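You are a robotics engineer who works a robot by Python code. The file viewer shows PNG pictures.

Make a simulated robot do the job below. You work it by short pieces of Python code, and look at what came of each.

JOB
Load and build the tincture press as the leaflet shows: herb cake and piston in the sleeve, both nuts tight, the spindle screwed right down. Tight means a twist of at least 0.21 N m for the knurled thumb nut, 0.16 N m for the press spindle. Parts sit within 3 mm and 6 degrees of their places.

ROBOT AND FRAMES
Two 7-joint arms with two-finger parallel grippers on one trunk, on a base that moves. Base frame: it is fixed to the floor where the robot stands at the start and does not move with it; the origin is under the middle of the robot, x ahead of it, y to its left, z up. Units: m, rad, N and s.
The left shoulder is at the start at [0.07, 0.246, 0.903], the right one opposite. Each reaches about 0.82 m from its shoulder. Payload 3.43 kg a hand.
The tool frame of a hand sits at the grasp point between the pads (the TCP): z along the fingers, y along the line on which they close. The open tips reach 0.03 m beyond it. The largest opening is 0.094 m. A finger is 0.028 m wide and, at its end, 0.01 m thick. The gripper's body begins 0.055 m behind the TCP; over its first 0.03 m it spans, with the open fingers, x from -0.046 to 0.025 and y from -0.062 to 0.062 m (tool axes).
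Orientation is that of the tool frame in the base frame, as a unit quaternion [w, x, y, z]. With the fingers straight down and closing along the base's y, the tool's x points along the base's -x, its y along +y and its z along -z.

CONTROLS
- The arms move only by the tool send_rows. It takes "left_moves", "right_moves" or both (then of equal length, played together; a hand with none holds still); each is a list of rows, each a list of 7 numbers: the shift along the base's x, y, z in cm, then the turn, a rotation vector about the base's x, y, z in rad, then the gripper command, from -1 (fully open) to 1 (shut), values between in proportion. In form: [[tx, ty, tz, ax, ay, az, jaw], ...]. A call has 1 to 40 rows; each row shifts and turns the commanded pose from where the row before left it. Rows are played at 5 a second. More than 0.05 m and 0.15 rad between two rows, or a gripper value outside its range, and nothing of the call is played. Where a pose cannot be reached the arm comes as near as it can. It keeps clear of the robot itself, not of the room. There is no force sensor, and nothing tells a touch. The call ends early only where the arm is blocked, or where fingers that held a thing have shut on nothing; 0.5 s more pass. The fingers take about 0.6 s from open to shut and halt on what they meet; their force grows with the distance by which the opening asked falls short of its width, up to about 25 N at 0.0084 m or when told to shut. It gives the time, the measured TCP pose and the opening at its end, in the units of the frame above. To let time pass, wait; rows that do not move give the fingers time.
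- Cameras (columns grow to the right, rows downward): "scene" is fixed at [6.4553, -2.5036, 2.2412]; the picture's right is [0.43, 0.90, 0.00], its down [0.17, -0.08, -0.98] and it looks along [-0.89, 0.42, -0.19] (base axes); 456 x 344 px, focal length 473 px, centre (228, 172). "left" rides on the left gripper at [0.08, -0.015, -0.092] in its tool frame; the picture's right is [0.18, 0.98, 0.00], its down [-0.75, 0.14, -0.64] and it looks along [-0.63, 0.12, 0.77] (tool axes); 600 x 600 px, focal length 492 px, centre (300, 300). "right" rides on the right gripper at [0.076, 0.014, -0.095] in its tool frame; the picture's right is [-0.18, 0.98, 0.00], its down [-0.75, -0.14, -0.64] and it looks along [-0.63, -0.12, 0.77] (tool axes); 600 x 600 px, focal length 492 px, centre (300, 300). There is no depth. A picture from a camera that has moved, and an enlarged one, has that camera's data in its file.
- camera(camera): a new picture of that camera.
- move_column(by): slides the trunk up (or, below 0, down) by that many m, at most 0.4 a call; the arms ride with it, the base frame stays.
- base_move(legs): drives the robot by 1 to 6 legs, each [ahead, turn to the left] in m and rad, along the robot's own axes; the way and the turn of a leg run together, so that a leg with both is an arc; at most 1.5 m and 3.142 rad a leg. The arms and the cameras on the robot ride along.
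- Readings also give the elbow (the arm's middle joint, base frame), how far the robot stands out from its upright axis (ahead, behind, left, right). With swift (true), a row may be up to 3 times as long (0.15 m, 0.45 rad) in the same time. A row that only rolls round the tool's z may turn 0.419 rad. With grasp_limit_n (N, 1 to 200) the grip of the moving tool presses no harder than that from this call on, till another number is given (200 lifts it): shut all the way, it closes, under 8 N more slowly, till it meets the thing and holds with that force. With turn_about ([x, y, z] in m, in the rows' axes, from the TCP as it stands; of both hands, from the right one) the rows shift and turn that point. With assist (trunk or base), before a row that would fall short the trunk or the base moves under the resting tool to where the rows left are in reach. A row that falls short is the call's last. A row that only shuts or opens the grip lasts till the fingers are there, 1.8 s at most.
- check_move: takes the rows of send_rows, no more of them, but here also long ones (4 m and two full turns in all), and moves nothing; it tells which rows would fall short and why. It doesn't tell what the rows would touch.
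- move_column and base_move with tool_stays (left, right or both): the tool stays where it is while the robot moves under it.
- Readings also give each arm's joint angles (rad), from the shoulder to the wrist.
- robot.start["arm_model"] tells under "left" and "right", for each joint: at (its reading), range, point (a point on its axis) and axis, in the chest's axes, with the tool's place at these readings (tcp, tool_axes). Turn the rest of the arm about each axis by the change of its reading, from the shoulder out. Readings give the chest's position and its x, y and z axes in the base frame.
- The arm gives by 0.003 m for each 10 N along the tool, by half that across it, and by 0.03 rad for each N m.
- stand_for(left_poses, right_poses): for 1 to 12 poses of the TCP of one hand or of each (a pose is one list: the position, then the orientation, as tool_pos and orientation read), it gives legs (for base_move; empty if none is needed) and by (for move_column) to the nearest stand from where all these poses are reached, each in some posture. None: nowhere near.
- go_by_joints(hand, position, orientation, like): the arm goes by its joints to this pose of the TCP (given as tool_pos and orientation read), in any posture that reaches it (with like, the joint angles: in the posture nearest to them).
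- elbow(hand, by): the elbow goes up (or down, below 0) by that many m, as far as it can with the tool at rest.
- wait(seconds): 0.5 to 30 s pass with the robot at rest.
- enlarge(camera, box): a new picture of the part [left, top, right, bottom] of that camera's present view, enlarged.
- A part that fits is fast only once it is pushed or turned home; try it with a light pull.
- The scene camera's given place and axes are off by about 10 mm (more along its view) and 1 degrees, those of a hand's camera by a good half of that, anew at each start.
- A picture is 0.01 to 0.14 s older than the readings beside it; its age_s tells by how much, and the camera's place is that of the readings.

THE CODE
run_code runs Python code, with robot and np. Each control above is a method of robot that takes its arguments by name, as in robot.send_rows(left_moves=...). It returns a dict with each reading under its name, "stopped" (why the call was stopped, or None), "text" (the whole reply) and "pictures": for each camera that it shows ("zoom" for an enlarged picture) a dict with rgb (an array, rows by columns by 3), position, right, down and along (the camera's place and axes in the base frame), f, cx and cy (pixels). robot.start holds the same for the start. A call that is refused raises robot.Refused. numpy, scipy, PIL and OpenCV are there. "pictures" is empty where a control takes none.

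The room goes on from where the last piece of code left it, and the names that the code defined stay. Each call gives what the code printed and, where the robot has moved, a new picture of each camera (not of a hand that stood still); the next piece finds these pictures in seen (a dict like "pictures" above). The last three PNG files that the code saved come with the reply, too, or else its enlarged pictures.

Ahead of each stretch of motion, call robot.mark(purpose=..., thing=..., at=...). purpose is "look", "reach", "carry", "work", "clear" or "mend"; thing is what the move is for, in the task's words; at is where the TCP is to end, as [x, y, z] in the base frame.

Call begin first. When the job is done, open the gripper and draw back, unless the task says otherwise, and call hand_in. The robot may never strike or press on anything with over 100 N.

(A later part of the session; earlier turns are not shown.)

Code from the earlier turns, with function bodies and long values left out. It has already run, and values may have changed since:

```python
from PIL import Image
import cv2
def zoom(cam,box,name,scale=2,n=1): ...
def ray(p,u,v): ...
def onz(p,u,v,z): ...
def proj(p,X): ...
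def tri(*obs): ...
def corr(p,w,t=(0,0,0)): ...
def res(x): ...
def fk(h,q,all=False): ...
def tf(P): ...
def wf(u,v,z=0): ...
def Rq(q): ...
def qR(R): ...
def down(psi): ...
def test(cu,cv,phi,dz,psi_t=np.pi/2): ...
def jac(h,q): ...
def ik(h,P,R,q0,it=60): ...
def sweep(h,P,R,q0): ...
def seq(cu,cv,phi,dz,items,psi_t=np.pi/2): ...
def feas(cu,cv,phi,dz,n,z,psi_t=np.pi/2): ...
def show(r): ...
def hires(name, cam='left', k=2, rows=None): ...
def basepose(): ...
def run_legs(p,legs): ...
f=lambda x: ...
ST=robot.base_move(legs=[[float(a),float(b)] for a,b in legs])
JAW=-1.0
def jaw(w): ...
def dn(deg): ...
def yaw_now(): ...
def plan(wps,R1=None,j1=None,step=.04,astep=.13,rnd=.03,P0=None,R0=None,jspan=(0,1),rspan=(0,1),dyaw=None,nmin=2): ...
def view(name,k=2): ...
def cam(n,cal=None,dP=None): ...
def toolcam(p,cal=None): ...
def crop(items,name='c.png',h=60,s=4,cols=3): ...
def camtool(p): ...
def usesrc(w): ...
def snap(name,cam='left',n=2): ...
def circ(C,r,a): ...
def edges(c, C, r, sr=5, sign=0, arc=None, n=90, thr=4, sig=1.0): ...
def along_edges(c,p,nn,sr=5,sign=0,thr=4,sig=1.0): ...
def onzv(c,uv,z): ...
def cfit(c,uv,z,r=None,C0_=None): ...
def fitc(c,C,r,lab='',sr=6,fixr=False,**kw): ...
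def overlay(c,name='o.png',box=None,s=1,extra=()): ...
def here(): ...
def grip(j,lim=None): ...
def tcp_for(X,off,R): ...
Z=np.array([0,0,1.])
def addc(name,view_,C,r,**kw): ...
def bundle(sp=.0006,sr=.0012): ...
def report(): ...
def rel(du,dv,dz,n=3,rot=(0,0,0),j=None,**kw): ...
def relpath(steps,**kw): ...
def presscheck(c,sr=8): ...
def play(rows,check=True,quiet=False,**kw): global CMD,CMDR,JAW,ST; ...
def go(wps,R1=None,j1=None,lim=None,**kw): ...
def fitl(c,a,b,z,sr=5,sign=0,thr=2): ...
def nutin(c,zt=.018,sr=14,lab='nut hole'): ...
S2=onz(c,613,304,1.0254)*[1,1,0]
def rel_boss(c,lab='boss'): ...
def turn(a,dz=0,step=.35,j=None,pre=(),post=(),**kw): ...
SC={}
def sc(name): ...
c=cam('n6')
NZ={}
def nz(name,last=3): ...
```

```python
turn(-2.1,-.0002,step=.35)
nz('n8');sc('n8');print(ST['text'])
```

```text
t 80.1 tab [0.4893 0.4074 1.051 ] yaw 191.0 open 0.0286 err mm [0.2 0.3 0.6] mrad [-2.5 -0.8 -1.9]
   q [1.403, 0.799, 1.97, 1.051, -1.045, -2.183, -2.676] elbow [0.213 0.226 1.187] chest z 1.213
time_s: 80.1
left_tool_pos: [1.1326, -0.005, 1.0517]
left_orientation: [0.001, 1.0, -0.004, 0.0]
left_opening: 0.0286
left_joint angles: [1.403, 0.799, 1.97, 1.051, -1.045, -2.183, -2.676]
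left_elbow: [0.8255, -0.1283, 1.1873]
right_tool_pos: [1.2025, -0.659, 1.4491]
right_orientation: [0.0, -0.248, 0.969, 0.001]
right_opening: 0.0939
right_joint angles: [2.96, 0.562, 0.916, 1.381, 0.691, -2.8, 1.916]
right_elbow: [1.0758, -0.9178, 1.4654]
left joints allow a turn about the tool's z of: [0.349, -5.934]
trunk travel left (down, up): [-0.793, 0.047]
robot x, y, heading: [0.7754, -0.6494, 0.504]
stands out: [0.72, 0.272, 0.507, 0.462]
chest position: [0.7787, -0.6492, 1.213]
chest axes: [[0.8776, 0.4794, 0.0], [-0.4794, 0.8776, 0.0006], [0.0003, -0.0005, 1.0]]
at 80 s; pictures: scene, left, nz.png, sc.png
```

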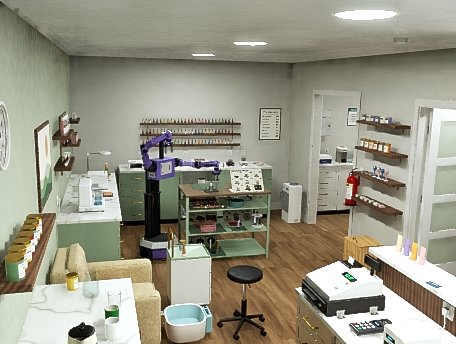

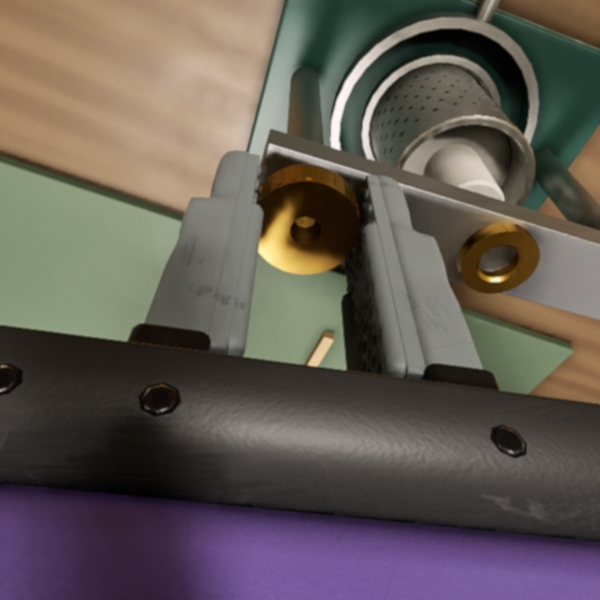

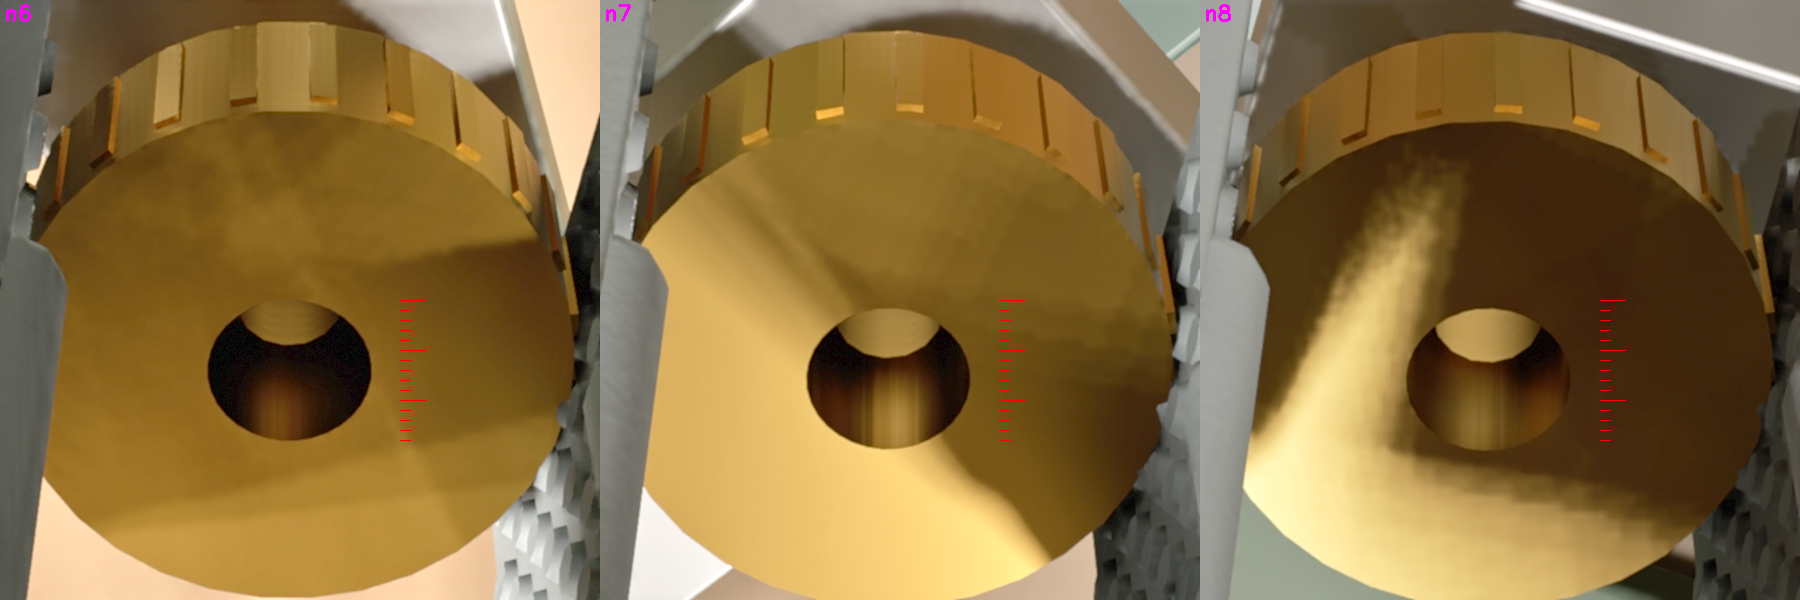

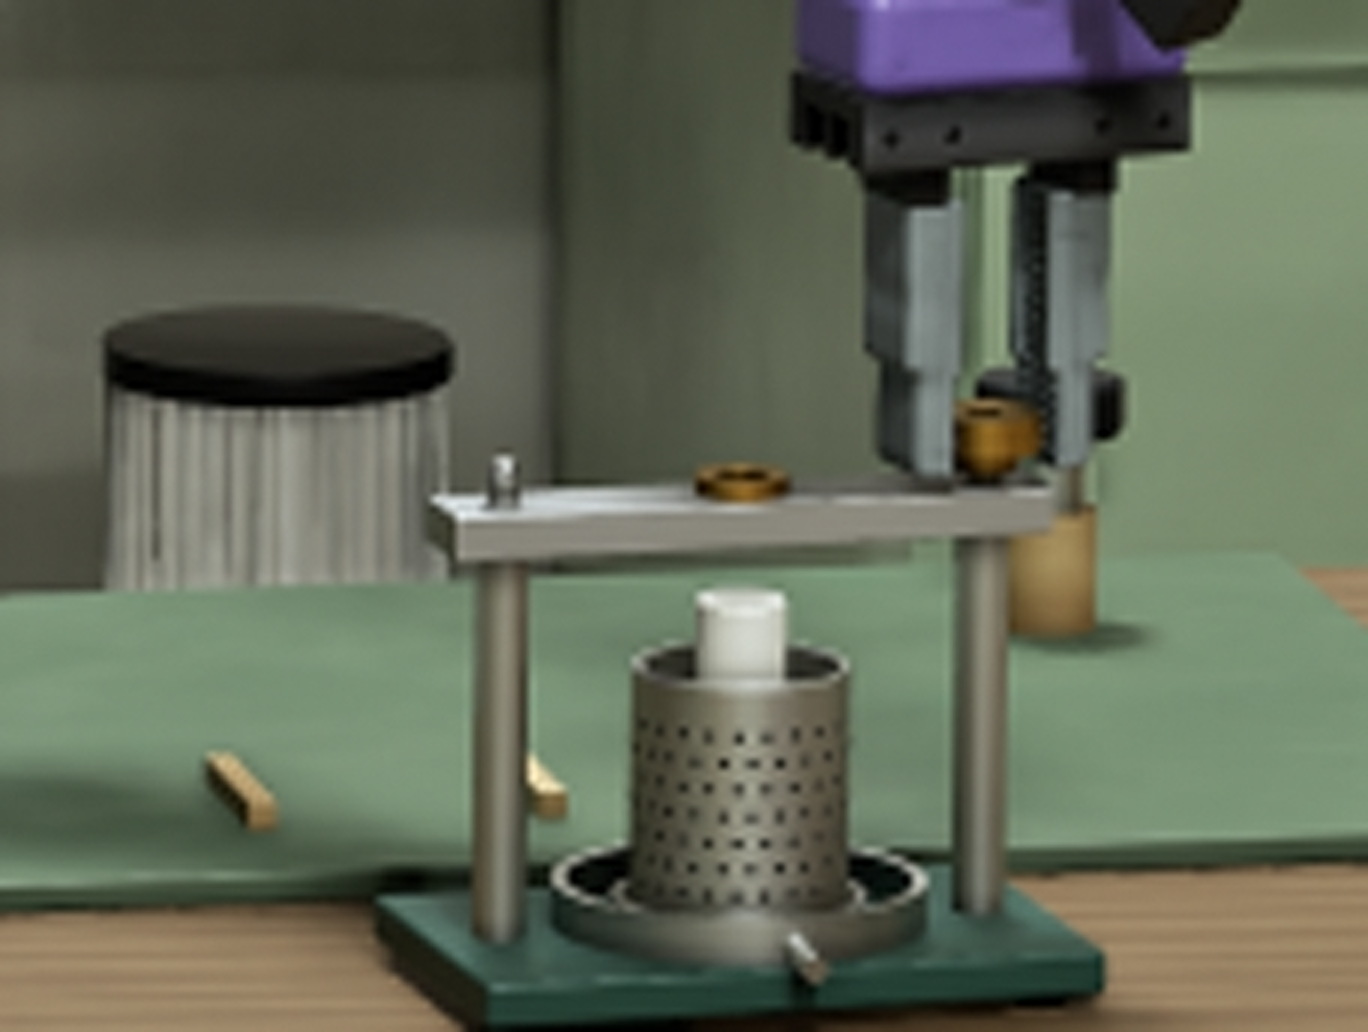

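```python
def rewind(a=5.6,w=.039,dz=0.,lim=6):
    j=jaw(w);n=int(np.ceil(a/.41))
    pre=[[0,0,0,0,0,0,j]]
    return play(pre+[[0,0,dz*100/n,0,0,a/n,j] for i in range(n)]+[[0,0,0,0,0,0,j],[0,0,0,0,0,0,1]],grasp_limit_n=lim)
rewind(dz=.0005)
nz('n9');sc('n9');Image.open('sc.png').save('sc0.png')
turn(-5.6,-.0012,step=.4)
nz('n10');sc('n10');
```

```text
t 84.8 tab [0.4902 0.4079 1.0493] yaw 152.1 open 0.0286 err mm [ 1.1  0.9 -1.6] mrad [-1.4  5.4  1.4]
   q [1.843, 0.791, 1.157, 1.044, -0.735, -1.798, 2.716] elbow [0.211 0.225 1.261] chest z 1.2123
t 88.2 tab [0.4902 0.4065 1.0488] yaw 191.0 open 0.0285 err mm [ 1.1 -0.5 -0.9] mrad [ 0.4  1.9 -2.2]
   q [1.408, 0.798, 1.96, 1.051, -1.045, -2.176, -2.679] elbow [0.21  0.226 1.186] chest z 1.2121
at 88 s; pictures: scene, sc0.png, nz.png, sc.png
```

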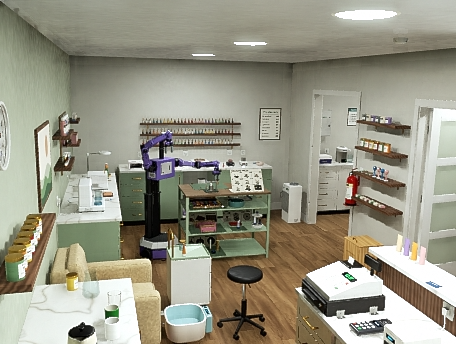

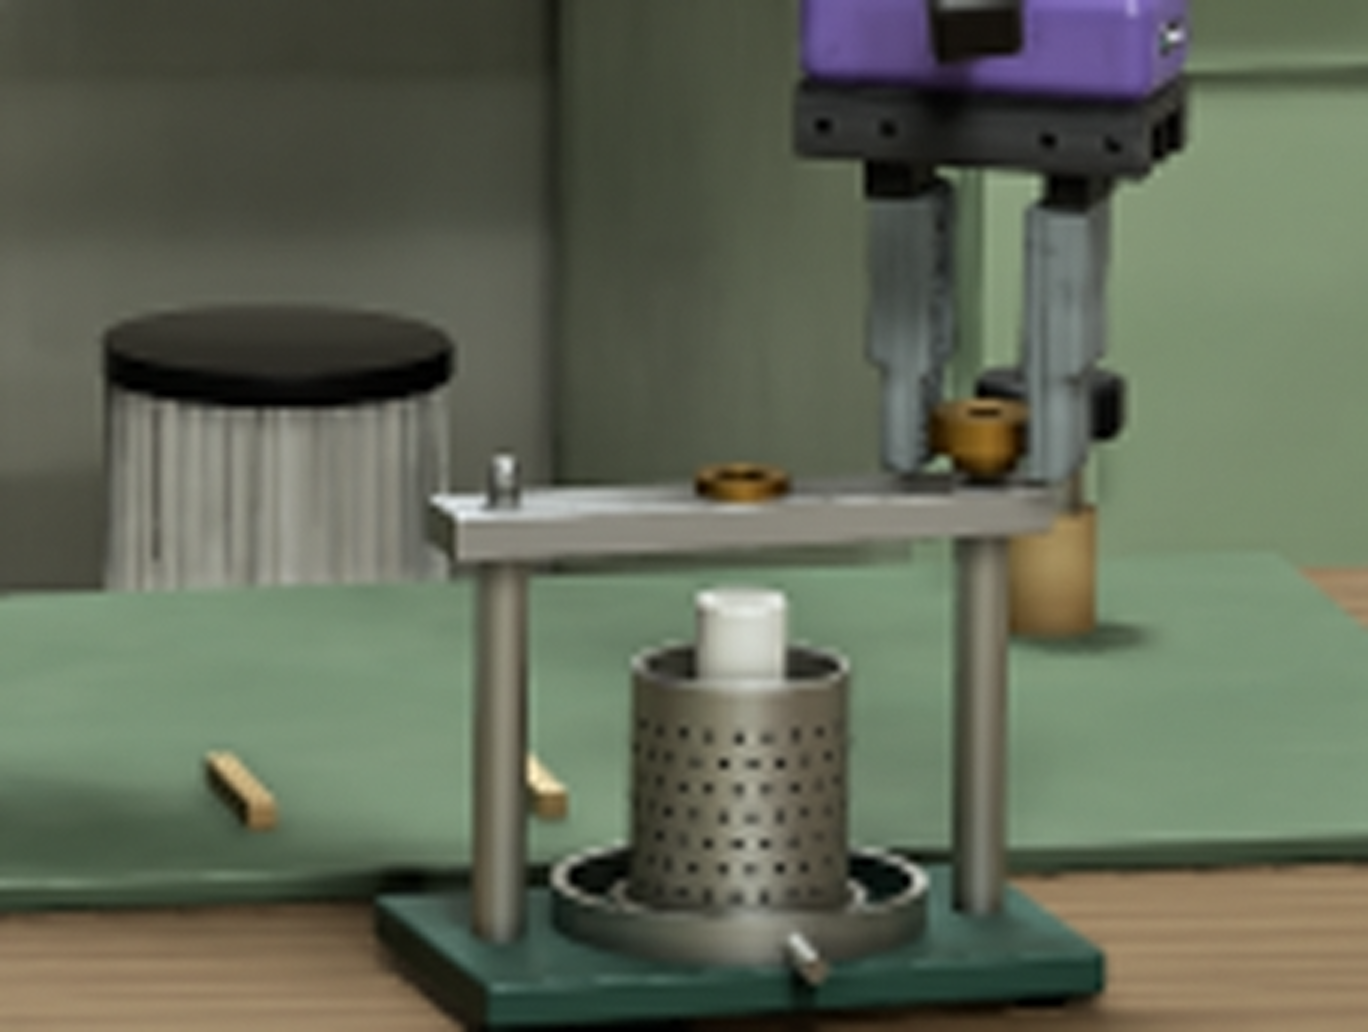

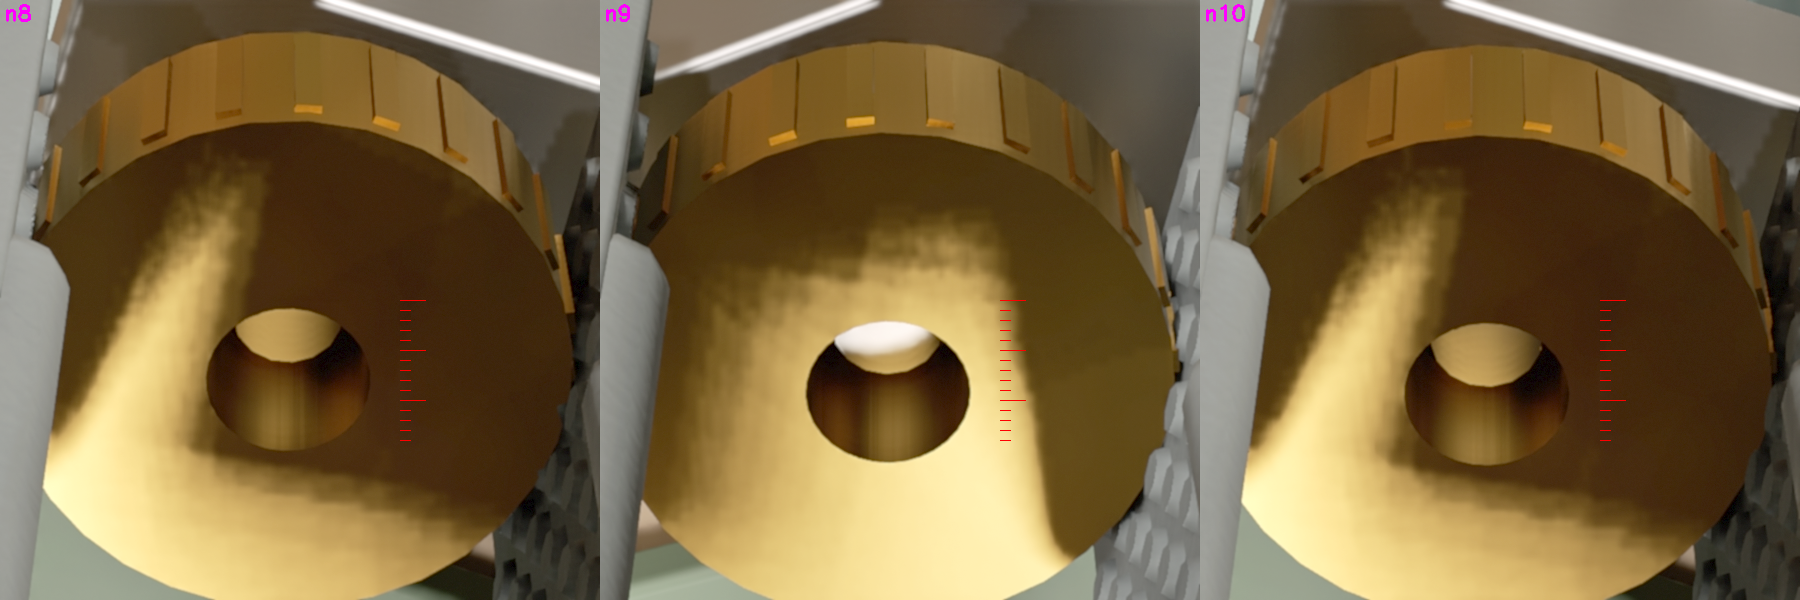

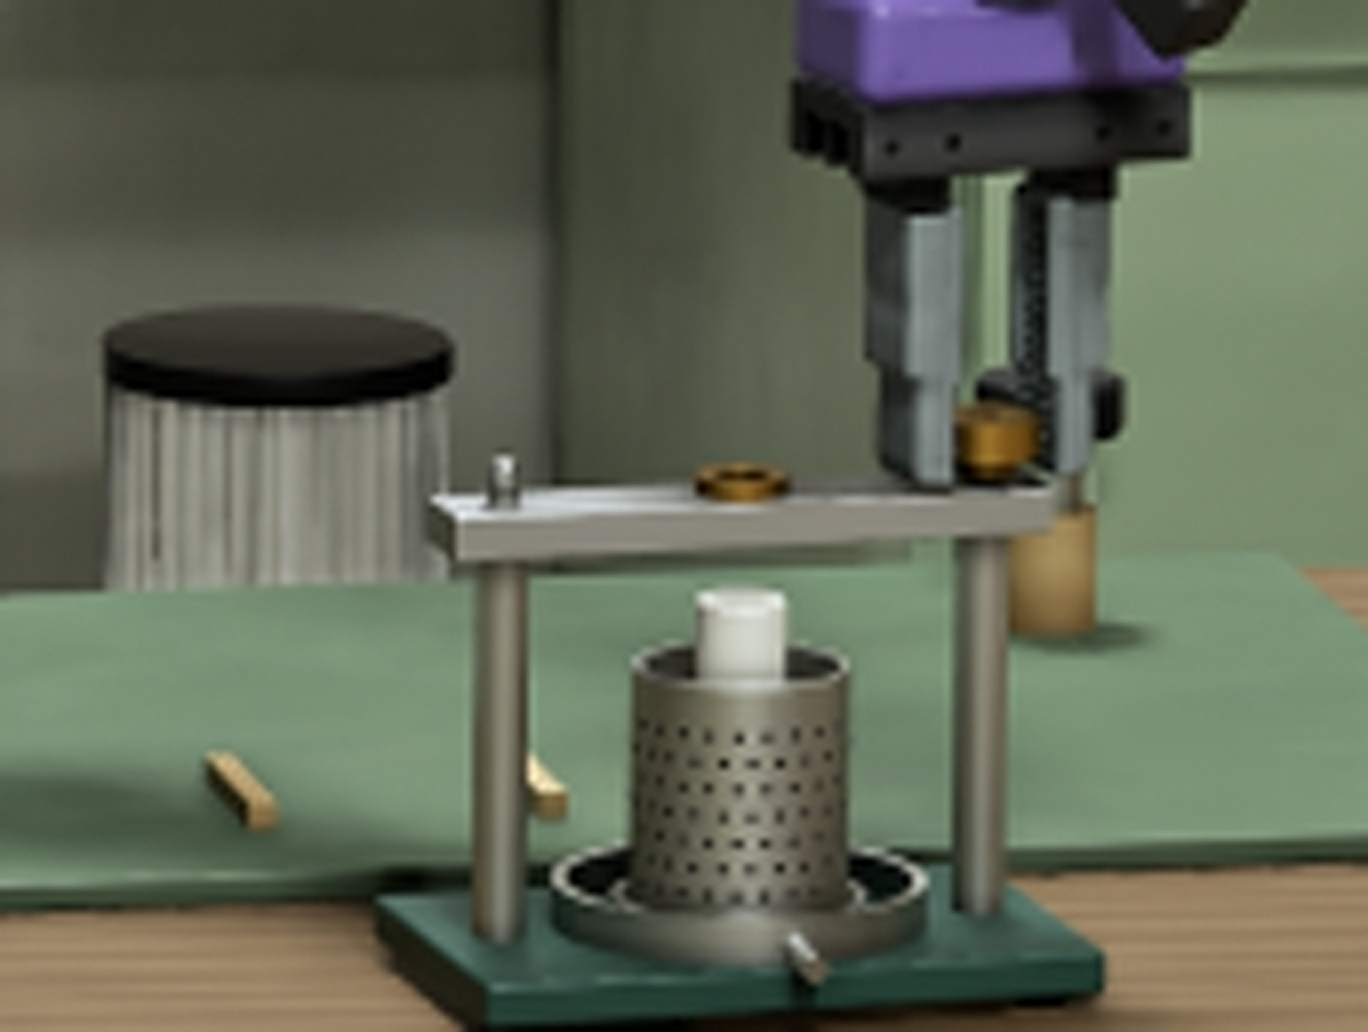

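```python
rewind(dz=.001)
nz('n11')
turn(-5.6,-.0011,step=.4)
nz('n12');sc('n12');
```

```text
t 93.1 tab [0.4891 0.4076 1.0492] yaw 152.2 open 0.0294 err mm [-0.   0.5 -1.5] mrad [-1.7  2.8  2.8]
   q [1.841, 0.796, 1.164, 1.049, -0.74, -1.796, 2.719] elbow [0.21  0.223 1.26 ] chest z 1.2136
t 96.5 tab [0.4885 0.4071 1.0483] yaw 191.0 open 0.0292 err mm [-0.6  0.1 -1.3] mrad [-3.8 -0.6 -3.3]
   q [1.4, 0.803, 1.967, 1.056, -1.047, -2.175, -2.681] elbow [0.21  0.228 1.186] chest z 1.2144
at 96 s; pictures: scene, nz.png, sc.png
```

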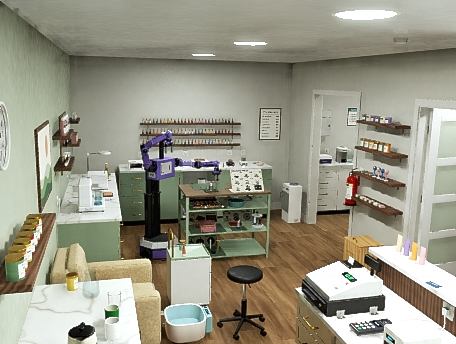

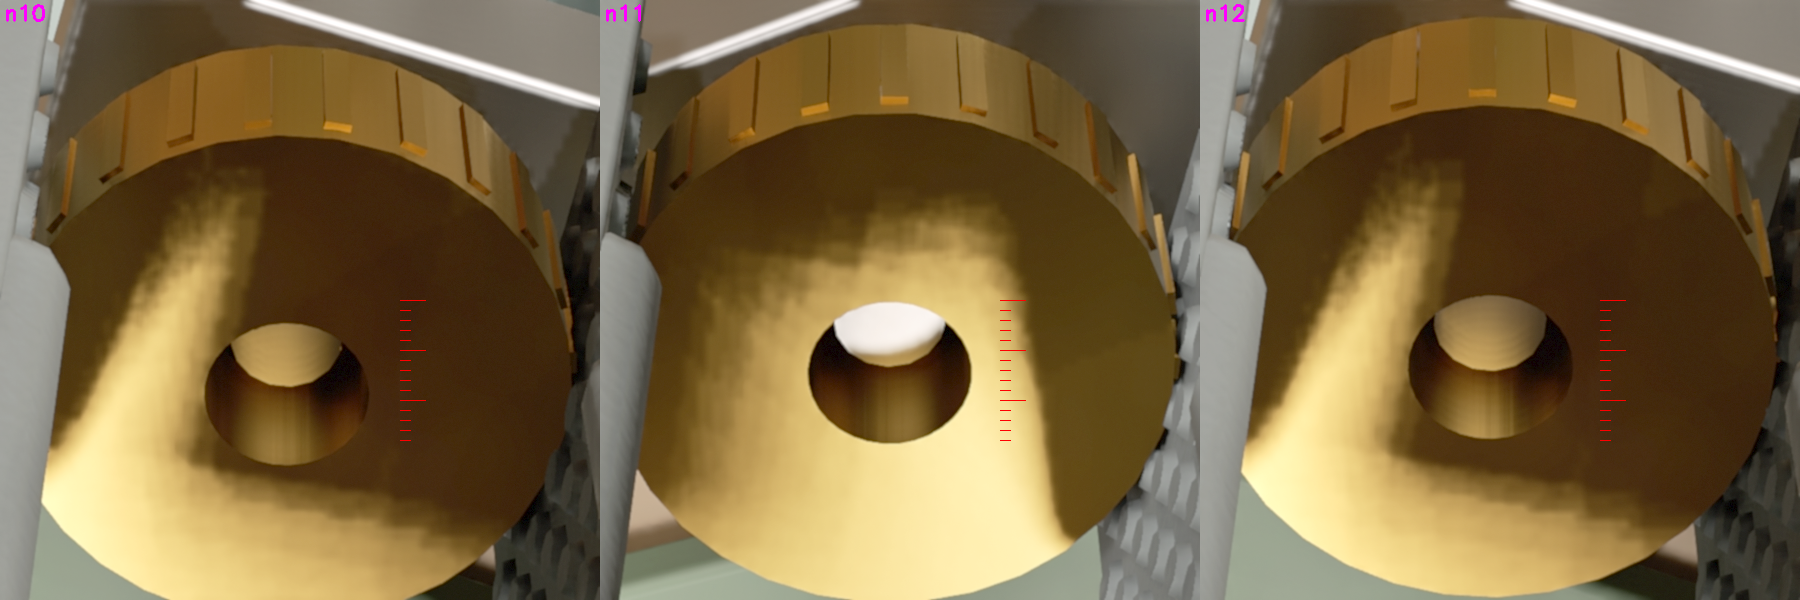

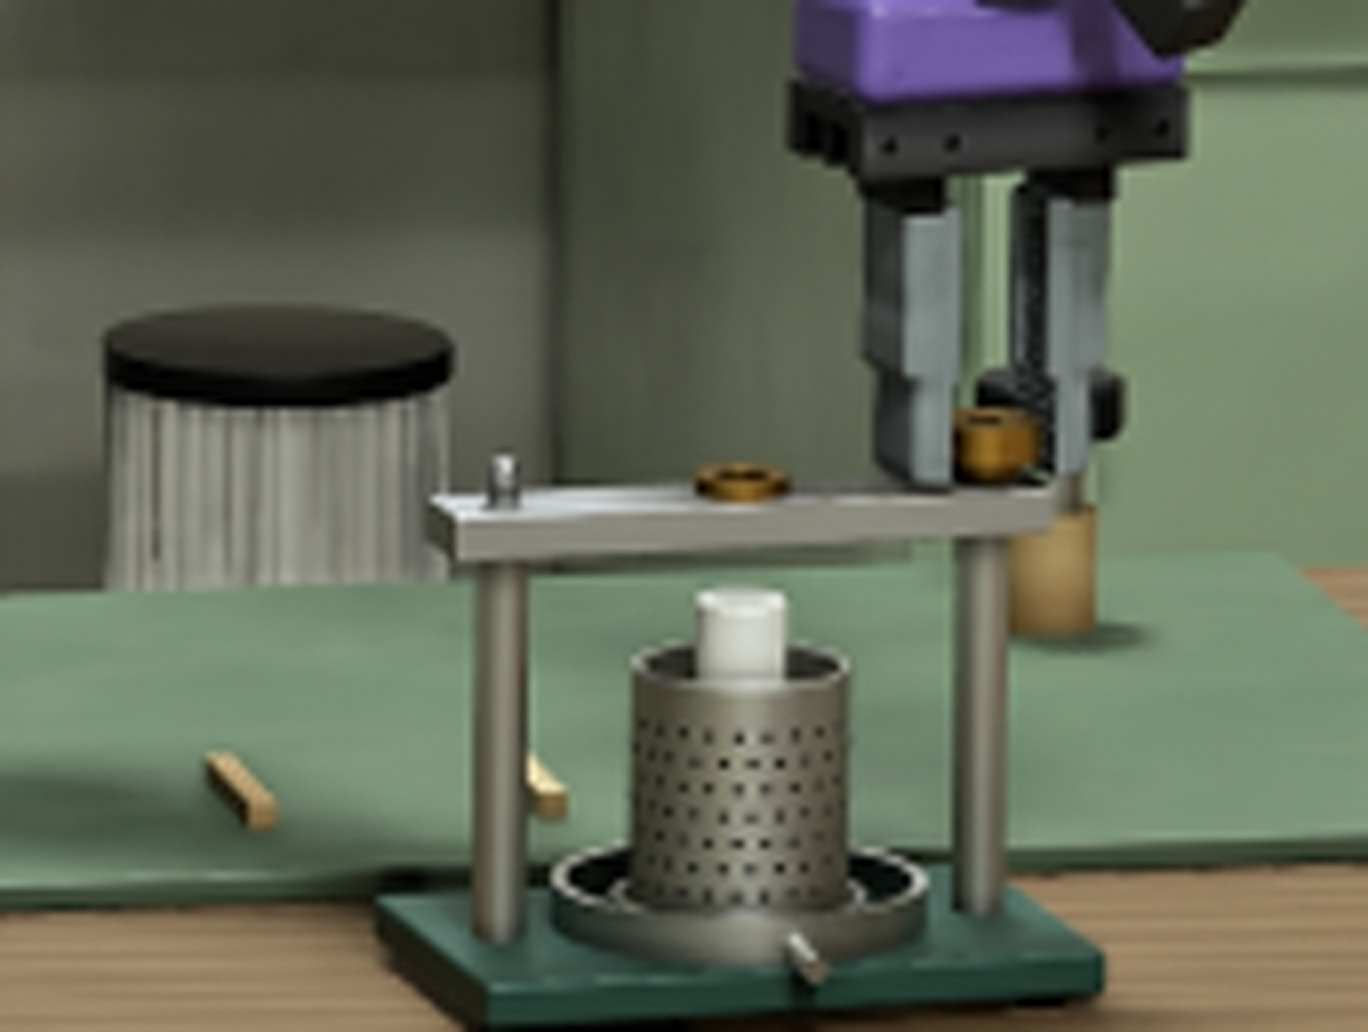

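```python
def shift(a,b,box):
    A=cv2.cvtColor(SC[a]['rgb'],cv2.COLOR_RGB2GRAY).astype(np.float32);B=cv2.cvtColor(SC[b]['rgb'],cv2.COLOR_RGB2GRAY).astype(np.float32)
    x0,y0,x1,y1=[int(v/3) for v in box];W=np.array([[1,0,x0],[0,1,y0]],np.float32)
    try:cc,W=cv2.findTransformECC(A[y0:y1,x0:x1].copy(),B,W,cv2.MOTION_TRANSLATION,(3,100,1e-5),None,1)
    except cv2.error:return np.array([99,99.])
    return ((W[:,2]-[x0,y0])*3/3.8).round(2)
def moved(b,a='n5'):
    m=[shift(a,b,bx) for bx in([460,570,545,720],[770,920,850,1000],[1050,900,1130,1020],[615,640,700,800])];print('press shift mm',m);return np.abs(m).max()
moved('n10');moved('n12')
rewind(dz=-.0004)
nz('n13')
turn(-2.8,-.0006,step=.4);nz('n14');sc('n14')
if moved('n14')<1.5:
    turn(-2.8,-.0005,step=.4);nz('n15');sc('n15');moved('n15')
```

```text
press shift mm [array([0.03, 0.03]), array([0.04, 0.02]), array([ 0.02, -0.09]), array([0.04, 0.02])]
press shift mm [array([0.04, 0.04]), array([0.04, 0.01]), array([ 0.03, -0.1 ]), array([0.02, 0.02])]
t 101.2 tab [0.4896 0.4071 1.0482] yaw 152.1 open 0.0298 err mm [ 0.5  0.1 -1. ] mrad [-3.9  1.7  1.3]
   q [1.841, 0.792, 1.155, 1.044, -0.735, -1.791, 2.71] elbow [0.213 0.222 1.262] chest z 1.2127
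t 103.2 tab [0.4905 0.4071 1.0484] yaw -8.7 open 0.0298 err mm [ 1.4  0.1 -0.2] mrad [-0.  -4.6 -4.9]
   q [1.592, 0.834, 1.614, 1.065, -0.932, -1.986, 0.031] elbow [0.207 0.227 1.22 ] chest z 1.2143
press shift mm [array([0.05, 0.07]), array([0.02, 0.02]), array([ 0.08, -0.1 ]), array([ 0.02, -0.  ])]
t 105.1 tab [0.4897 0.4075 1.0478] yaw 190.9 open 0.0295 err mm [ 0.6  0.5 -0.3] mrad [-2.4 -1.3 -4.4]
   q [1.395, 0.803, 1.976, 1.059, -1.051, -2.178, -2.677] elbow [0.213 0.227 1.187] chest z 1.2136
press shift mm [array([0.04, 0.01]), array([0.02, 0.  ]), array([ 0.03, -0.12]), array([-0.01,  0.02])]
at 105 s; pictures: scene, nz.png, sc.png
```

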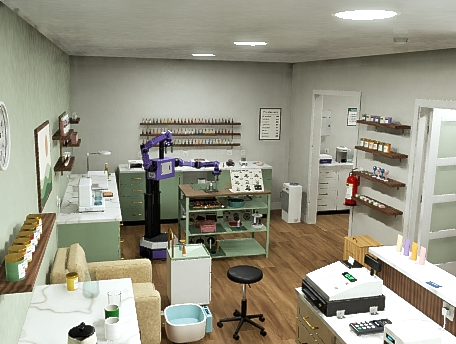

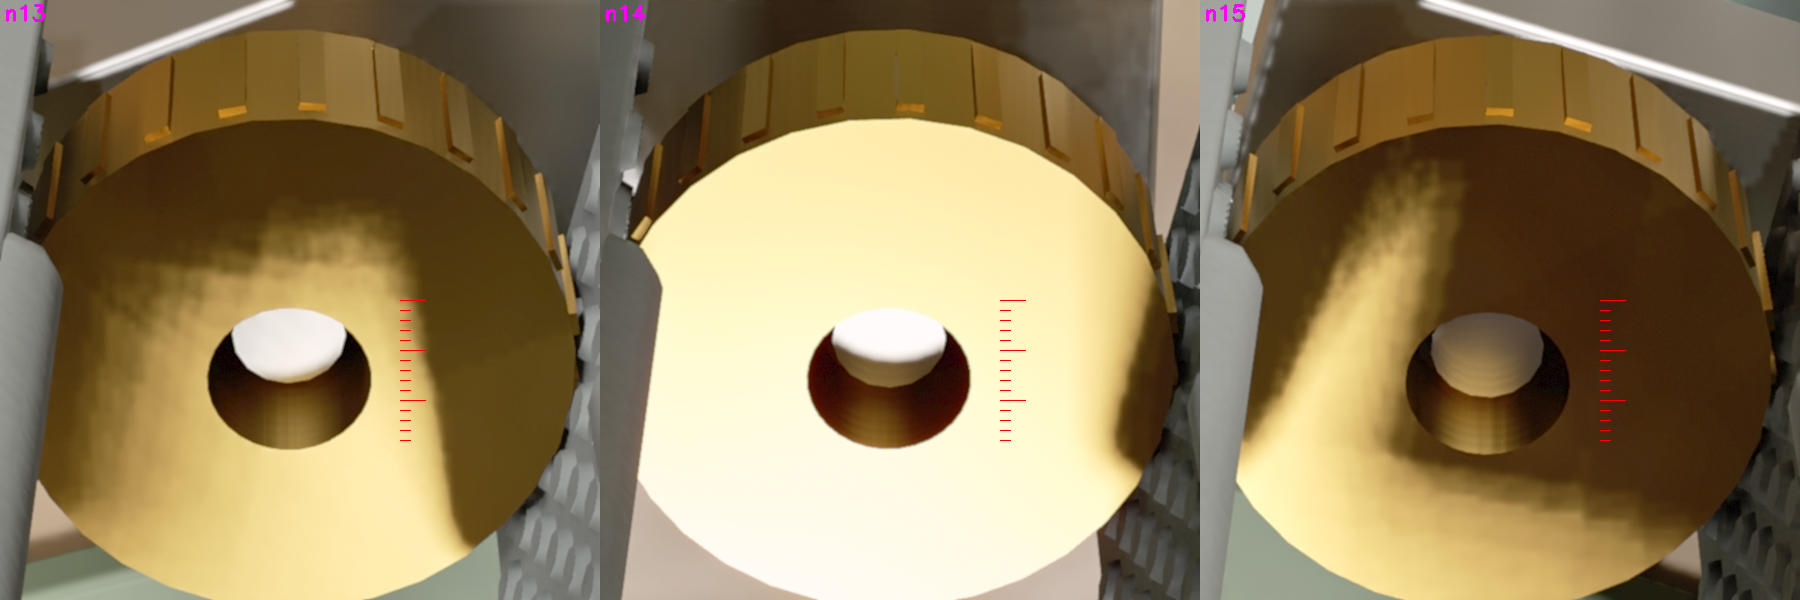

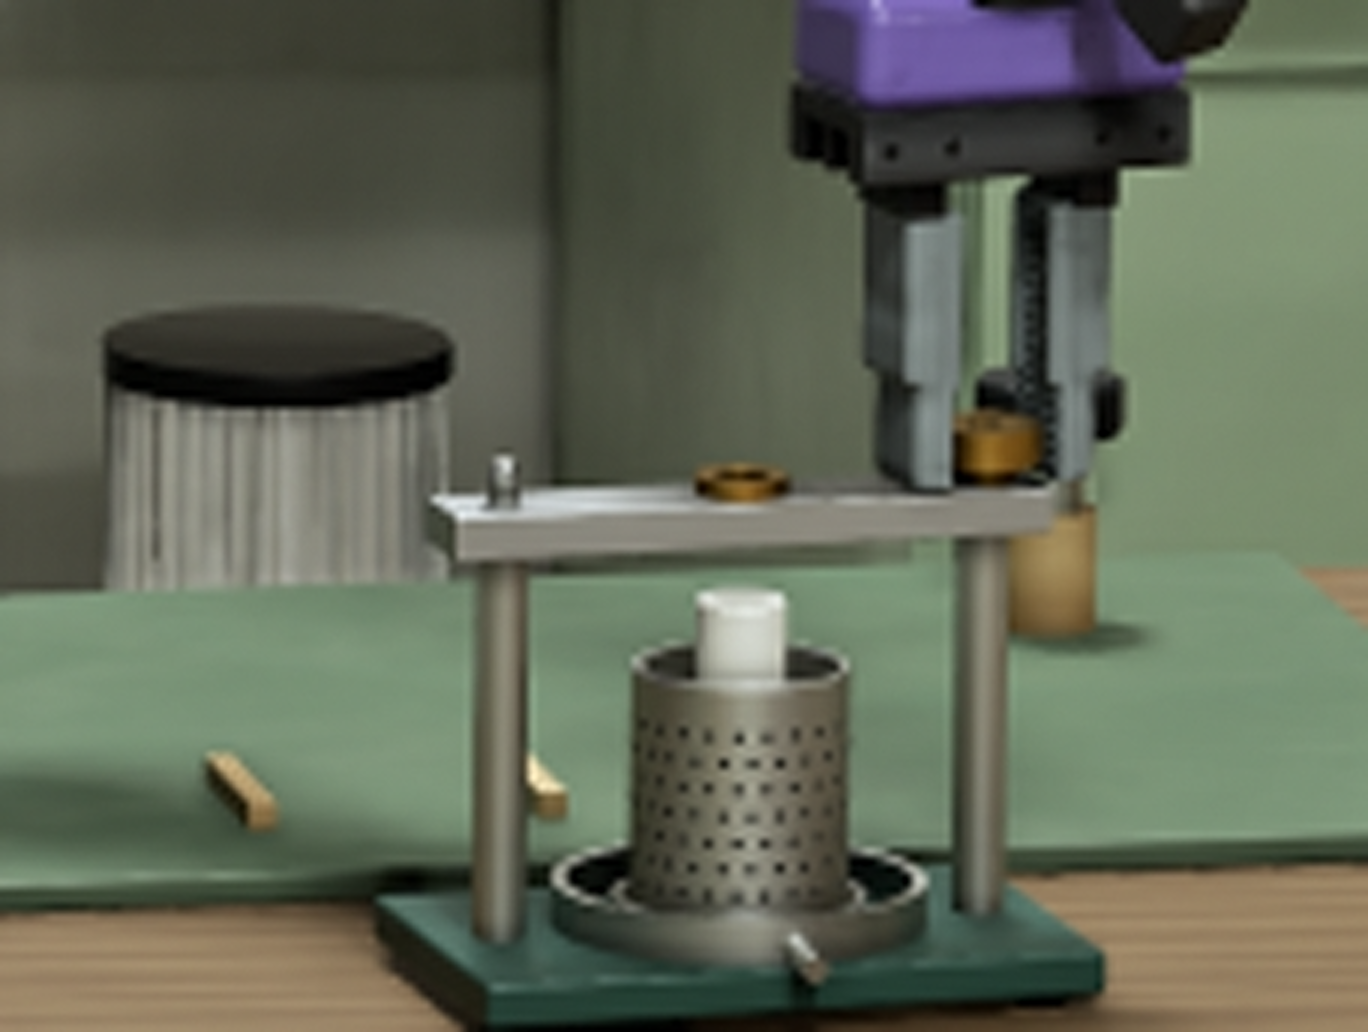

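```python
rewind(dz=0)
nz('n16')
turn(-2.4,-.0005,step=.4);nz('n17');sc('n17')
if moved('n17')<1.5:
    turn(-.8,-.0001,step=.3);nz('n18');sc('n18');moved('n18')
```

```text
t 110.0 tab [0.4885 0.4082 1.0465] yaw 152.2 open 0.0298 err mm [-0.6  1.1 -1.6] mrad [-2.1  0.6  3.3]
   q [1.852, 0.794, 1.134, 1.052, -0.733, -1.775, 2.707] elbow [0.208 0.223 1.262] chest z 1.2132
t 111.9 tab [0.4895 0.4075 1.0463] yaw 14.3 open 0.0288 err mm [ 0.4  0.5 -1.3] mrad [ 1.9  2.5 -1.6]
   q [1.648, 0.829, 1.51, 1.054, -0.892, -1.944, 0.408] elbow [0.204 0.226 1.23 ] chest z 1.2126
press shift mm [array([0.03, 0.08]), array([0.03, 0.  ]), array([ 0.02, -0.1 ]), array([0.01, 0.  ])]
t 113.1 tab [0.4891 0.4076 1.0463] yaw -31.5 open 0.0288 err mm [-0.   0.6 -1.2] mrad [ 2.5  1.5 -2.9]
   q [1.576, 0.831, 1.641, 1.056, -0.941, -2.005, -0.361] elbow [0.206 0.229 1.216] chest z 1.2122
press shift mm [array([ 0.03, -0.04]), array([0.04, 0.02]), array([ 0.1 , -0.08]), array([ 0., -0.])]
at 113 s; pictures: scene, left, nz.png, sc.png
```

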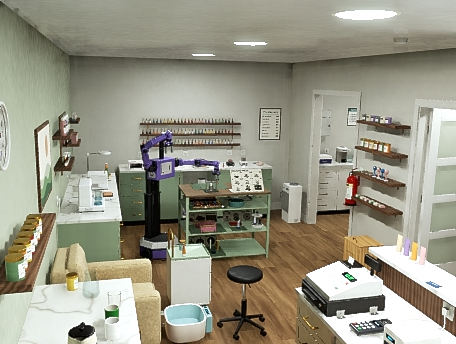

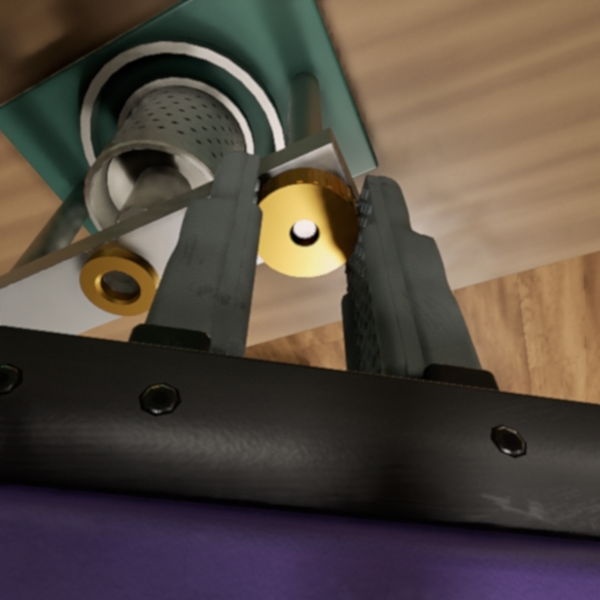

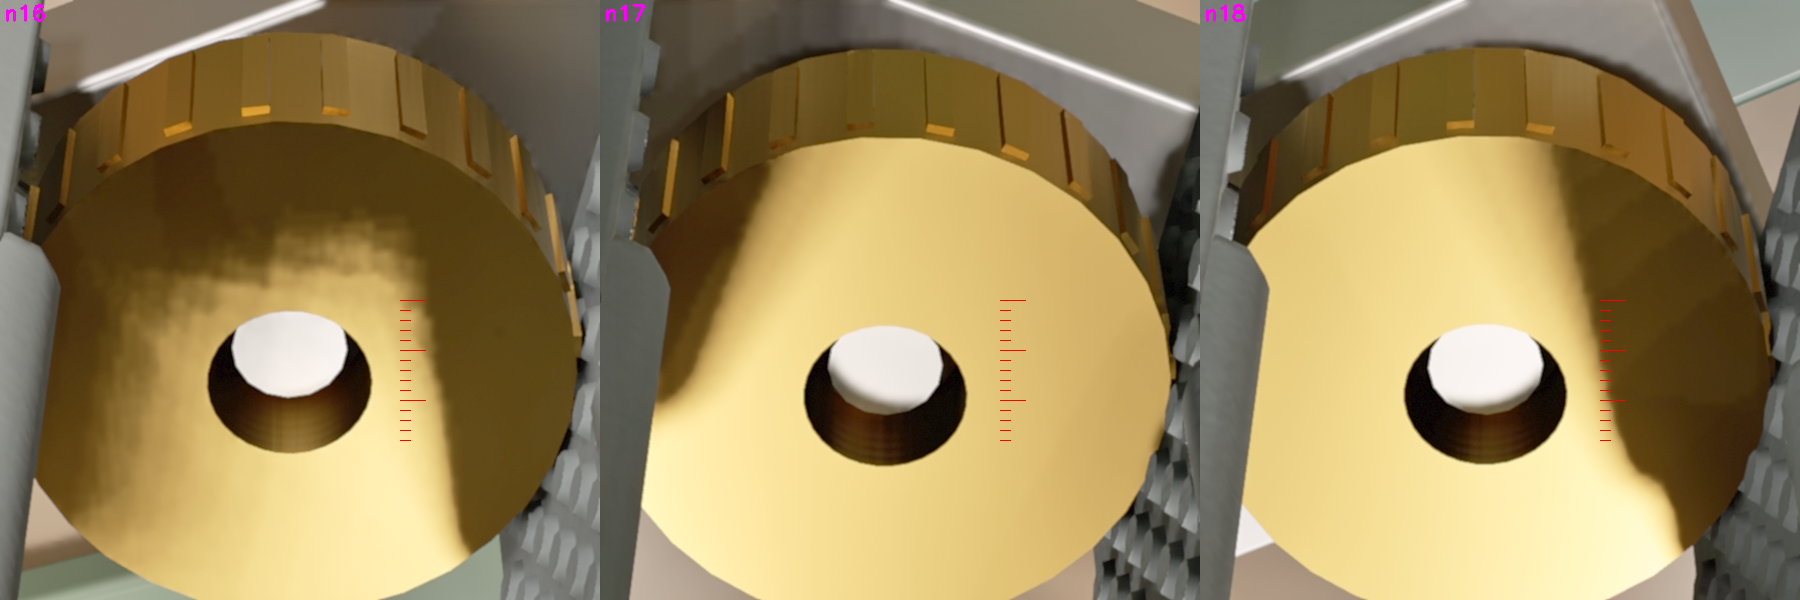

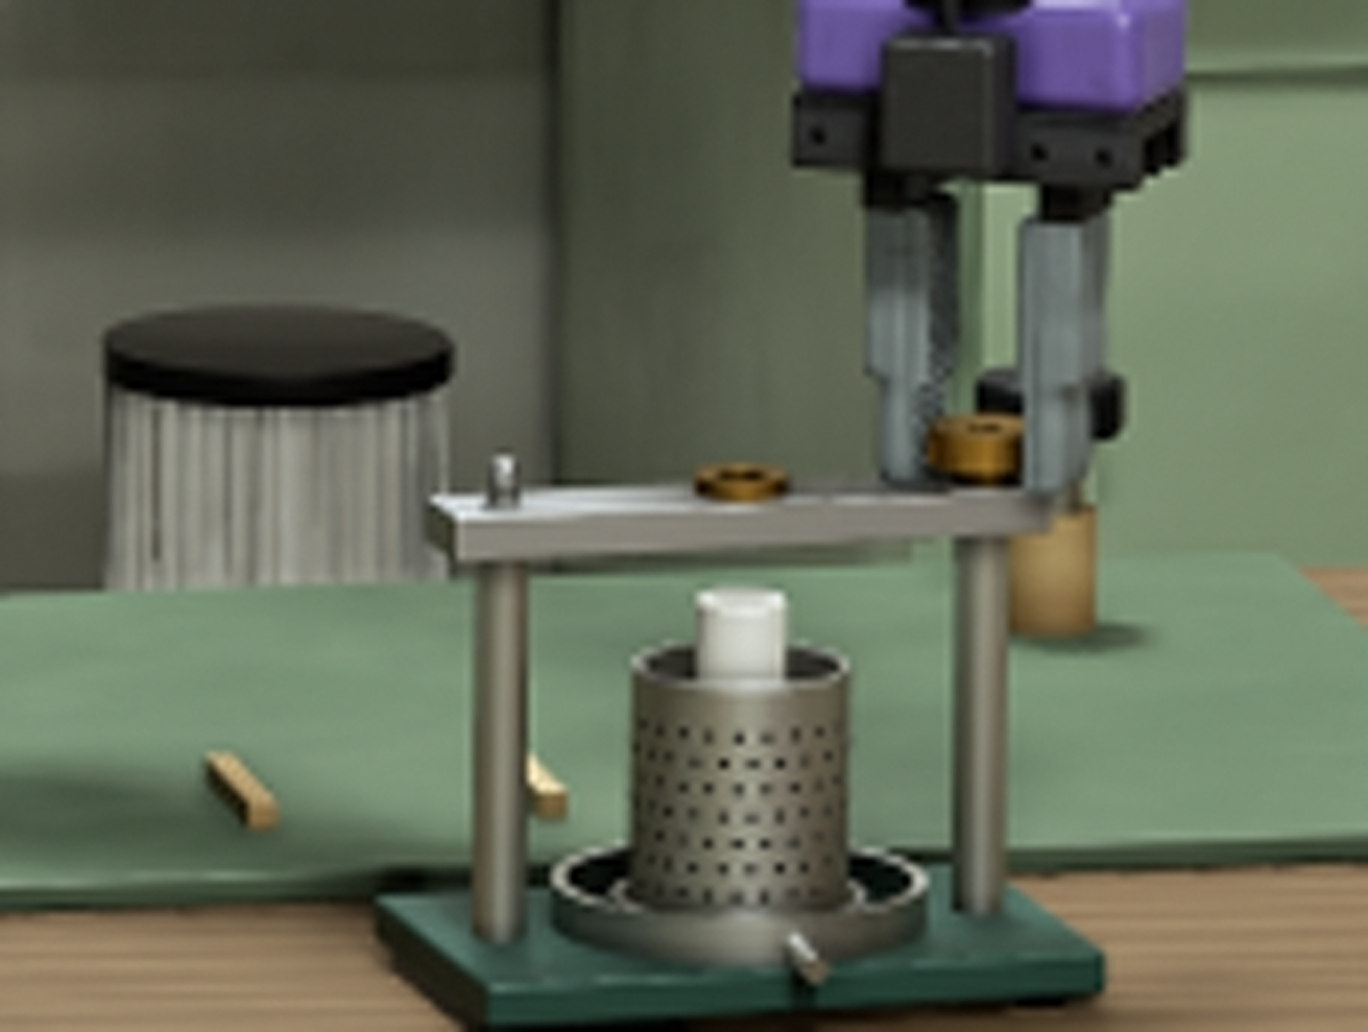

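```python
turn(-.92,0,step=.31);nz('n19');sc('n19');moved('n19')
import os;os.remove('sc.png')
```

```text
t 114.3 tab [0.4894 0.4079 1.0459] yaw -84.0 open 0.0294 err mm [ 0.3  0.9 -1.6] mrad [0.7 2.9 1.3]
   q [1.504, 0.82, 1.77, 1.051, -0.986, -2.072, -1.244] elbow [0.211 0.229 1.205] chest z 1.2122
press shift mm [array([ 0.03, -0.04]), array([0.54, 0.04]), array([ 0.01, -0.07]), array([ 0.01, -0.07])]
at 114 s; pictures: scene, left, nz.png
```

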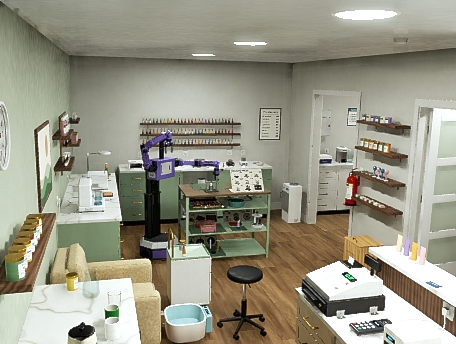

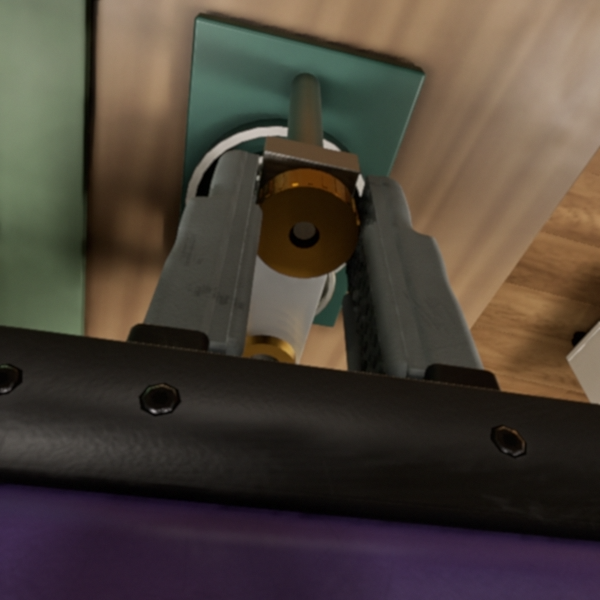

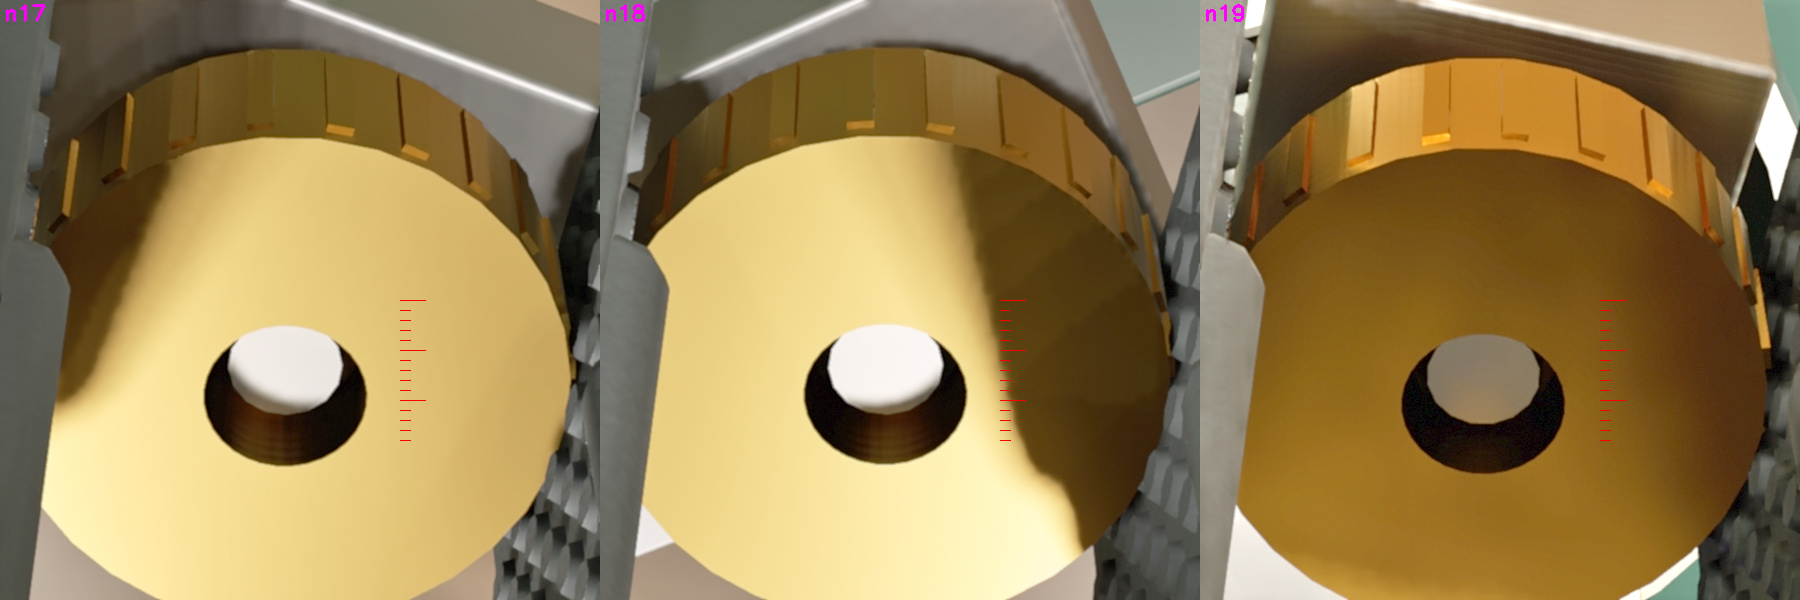

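```python
grip(1,20);nz('n20')
turn(-.2,0,step=.07);nz('n21');sc('n21')
if moved('n21')<2:
    turn(-.2,0,step=.07);nz('n22');sc('n22');moved('n22')
```

```text
t 114.8 tab [0.4894 0.4079 1.0459] yaw -84.0 open 0.0287 err mm [ 0.3  0.9 -1.6] mrad [0.7 2.9 1.4]
   q [1.504, 0.819, 1.77, 1.047, -0.986, -2.07, -1.246] elbow [0.207 0.229 1.206] chest z 1.2122
t 115.9 tab [0.4901 0.4089 1.0468] yaw -95.2 open 0.0292 err mm [ 0.9  1.8 -0.7] mrad [ 0.7 -1.5  5.2]
   q [1.499, 0.824, 1.78, 1.058, -0.99, -2.073, -1.438] elbow [0.205 0.228 1.204] chest z 1.2122
press shift mm [array([ 0.03, -0.06]), array([0.54, 0.03]), array([ 0.04, -0.11]), array([ 0.04, -0.06])]
t 116.9 tab [0.4898 0.4078 1.0462] yaw -106.9 open 0.0292 err mm [ 0.7  0.8 -1.3] mrad [-0.7 -2.   0.9]
   q [1.464, 0.822, 1.838, 1.061, -1.011, -2.096, -1.63] elbow [0.204 0.229 1.198] chest z 1.2132
press shift mm [array([ 0.04, -0.04]), array([0.54, 0.03]), array([ 0.05, -0.13]), array([ 0.04, -0.05])]
at 117 s; pictures: scene, left, nz.png, sc.png
```

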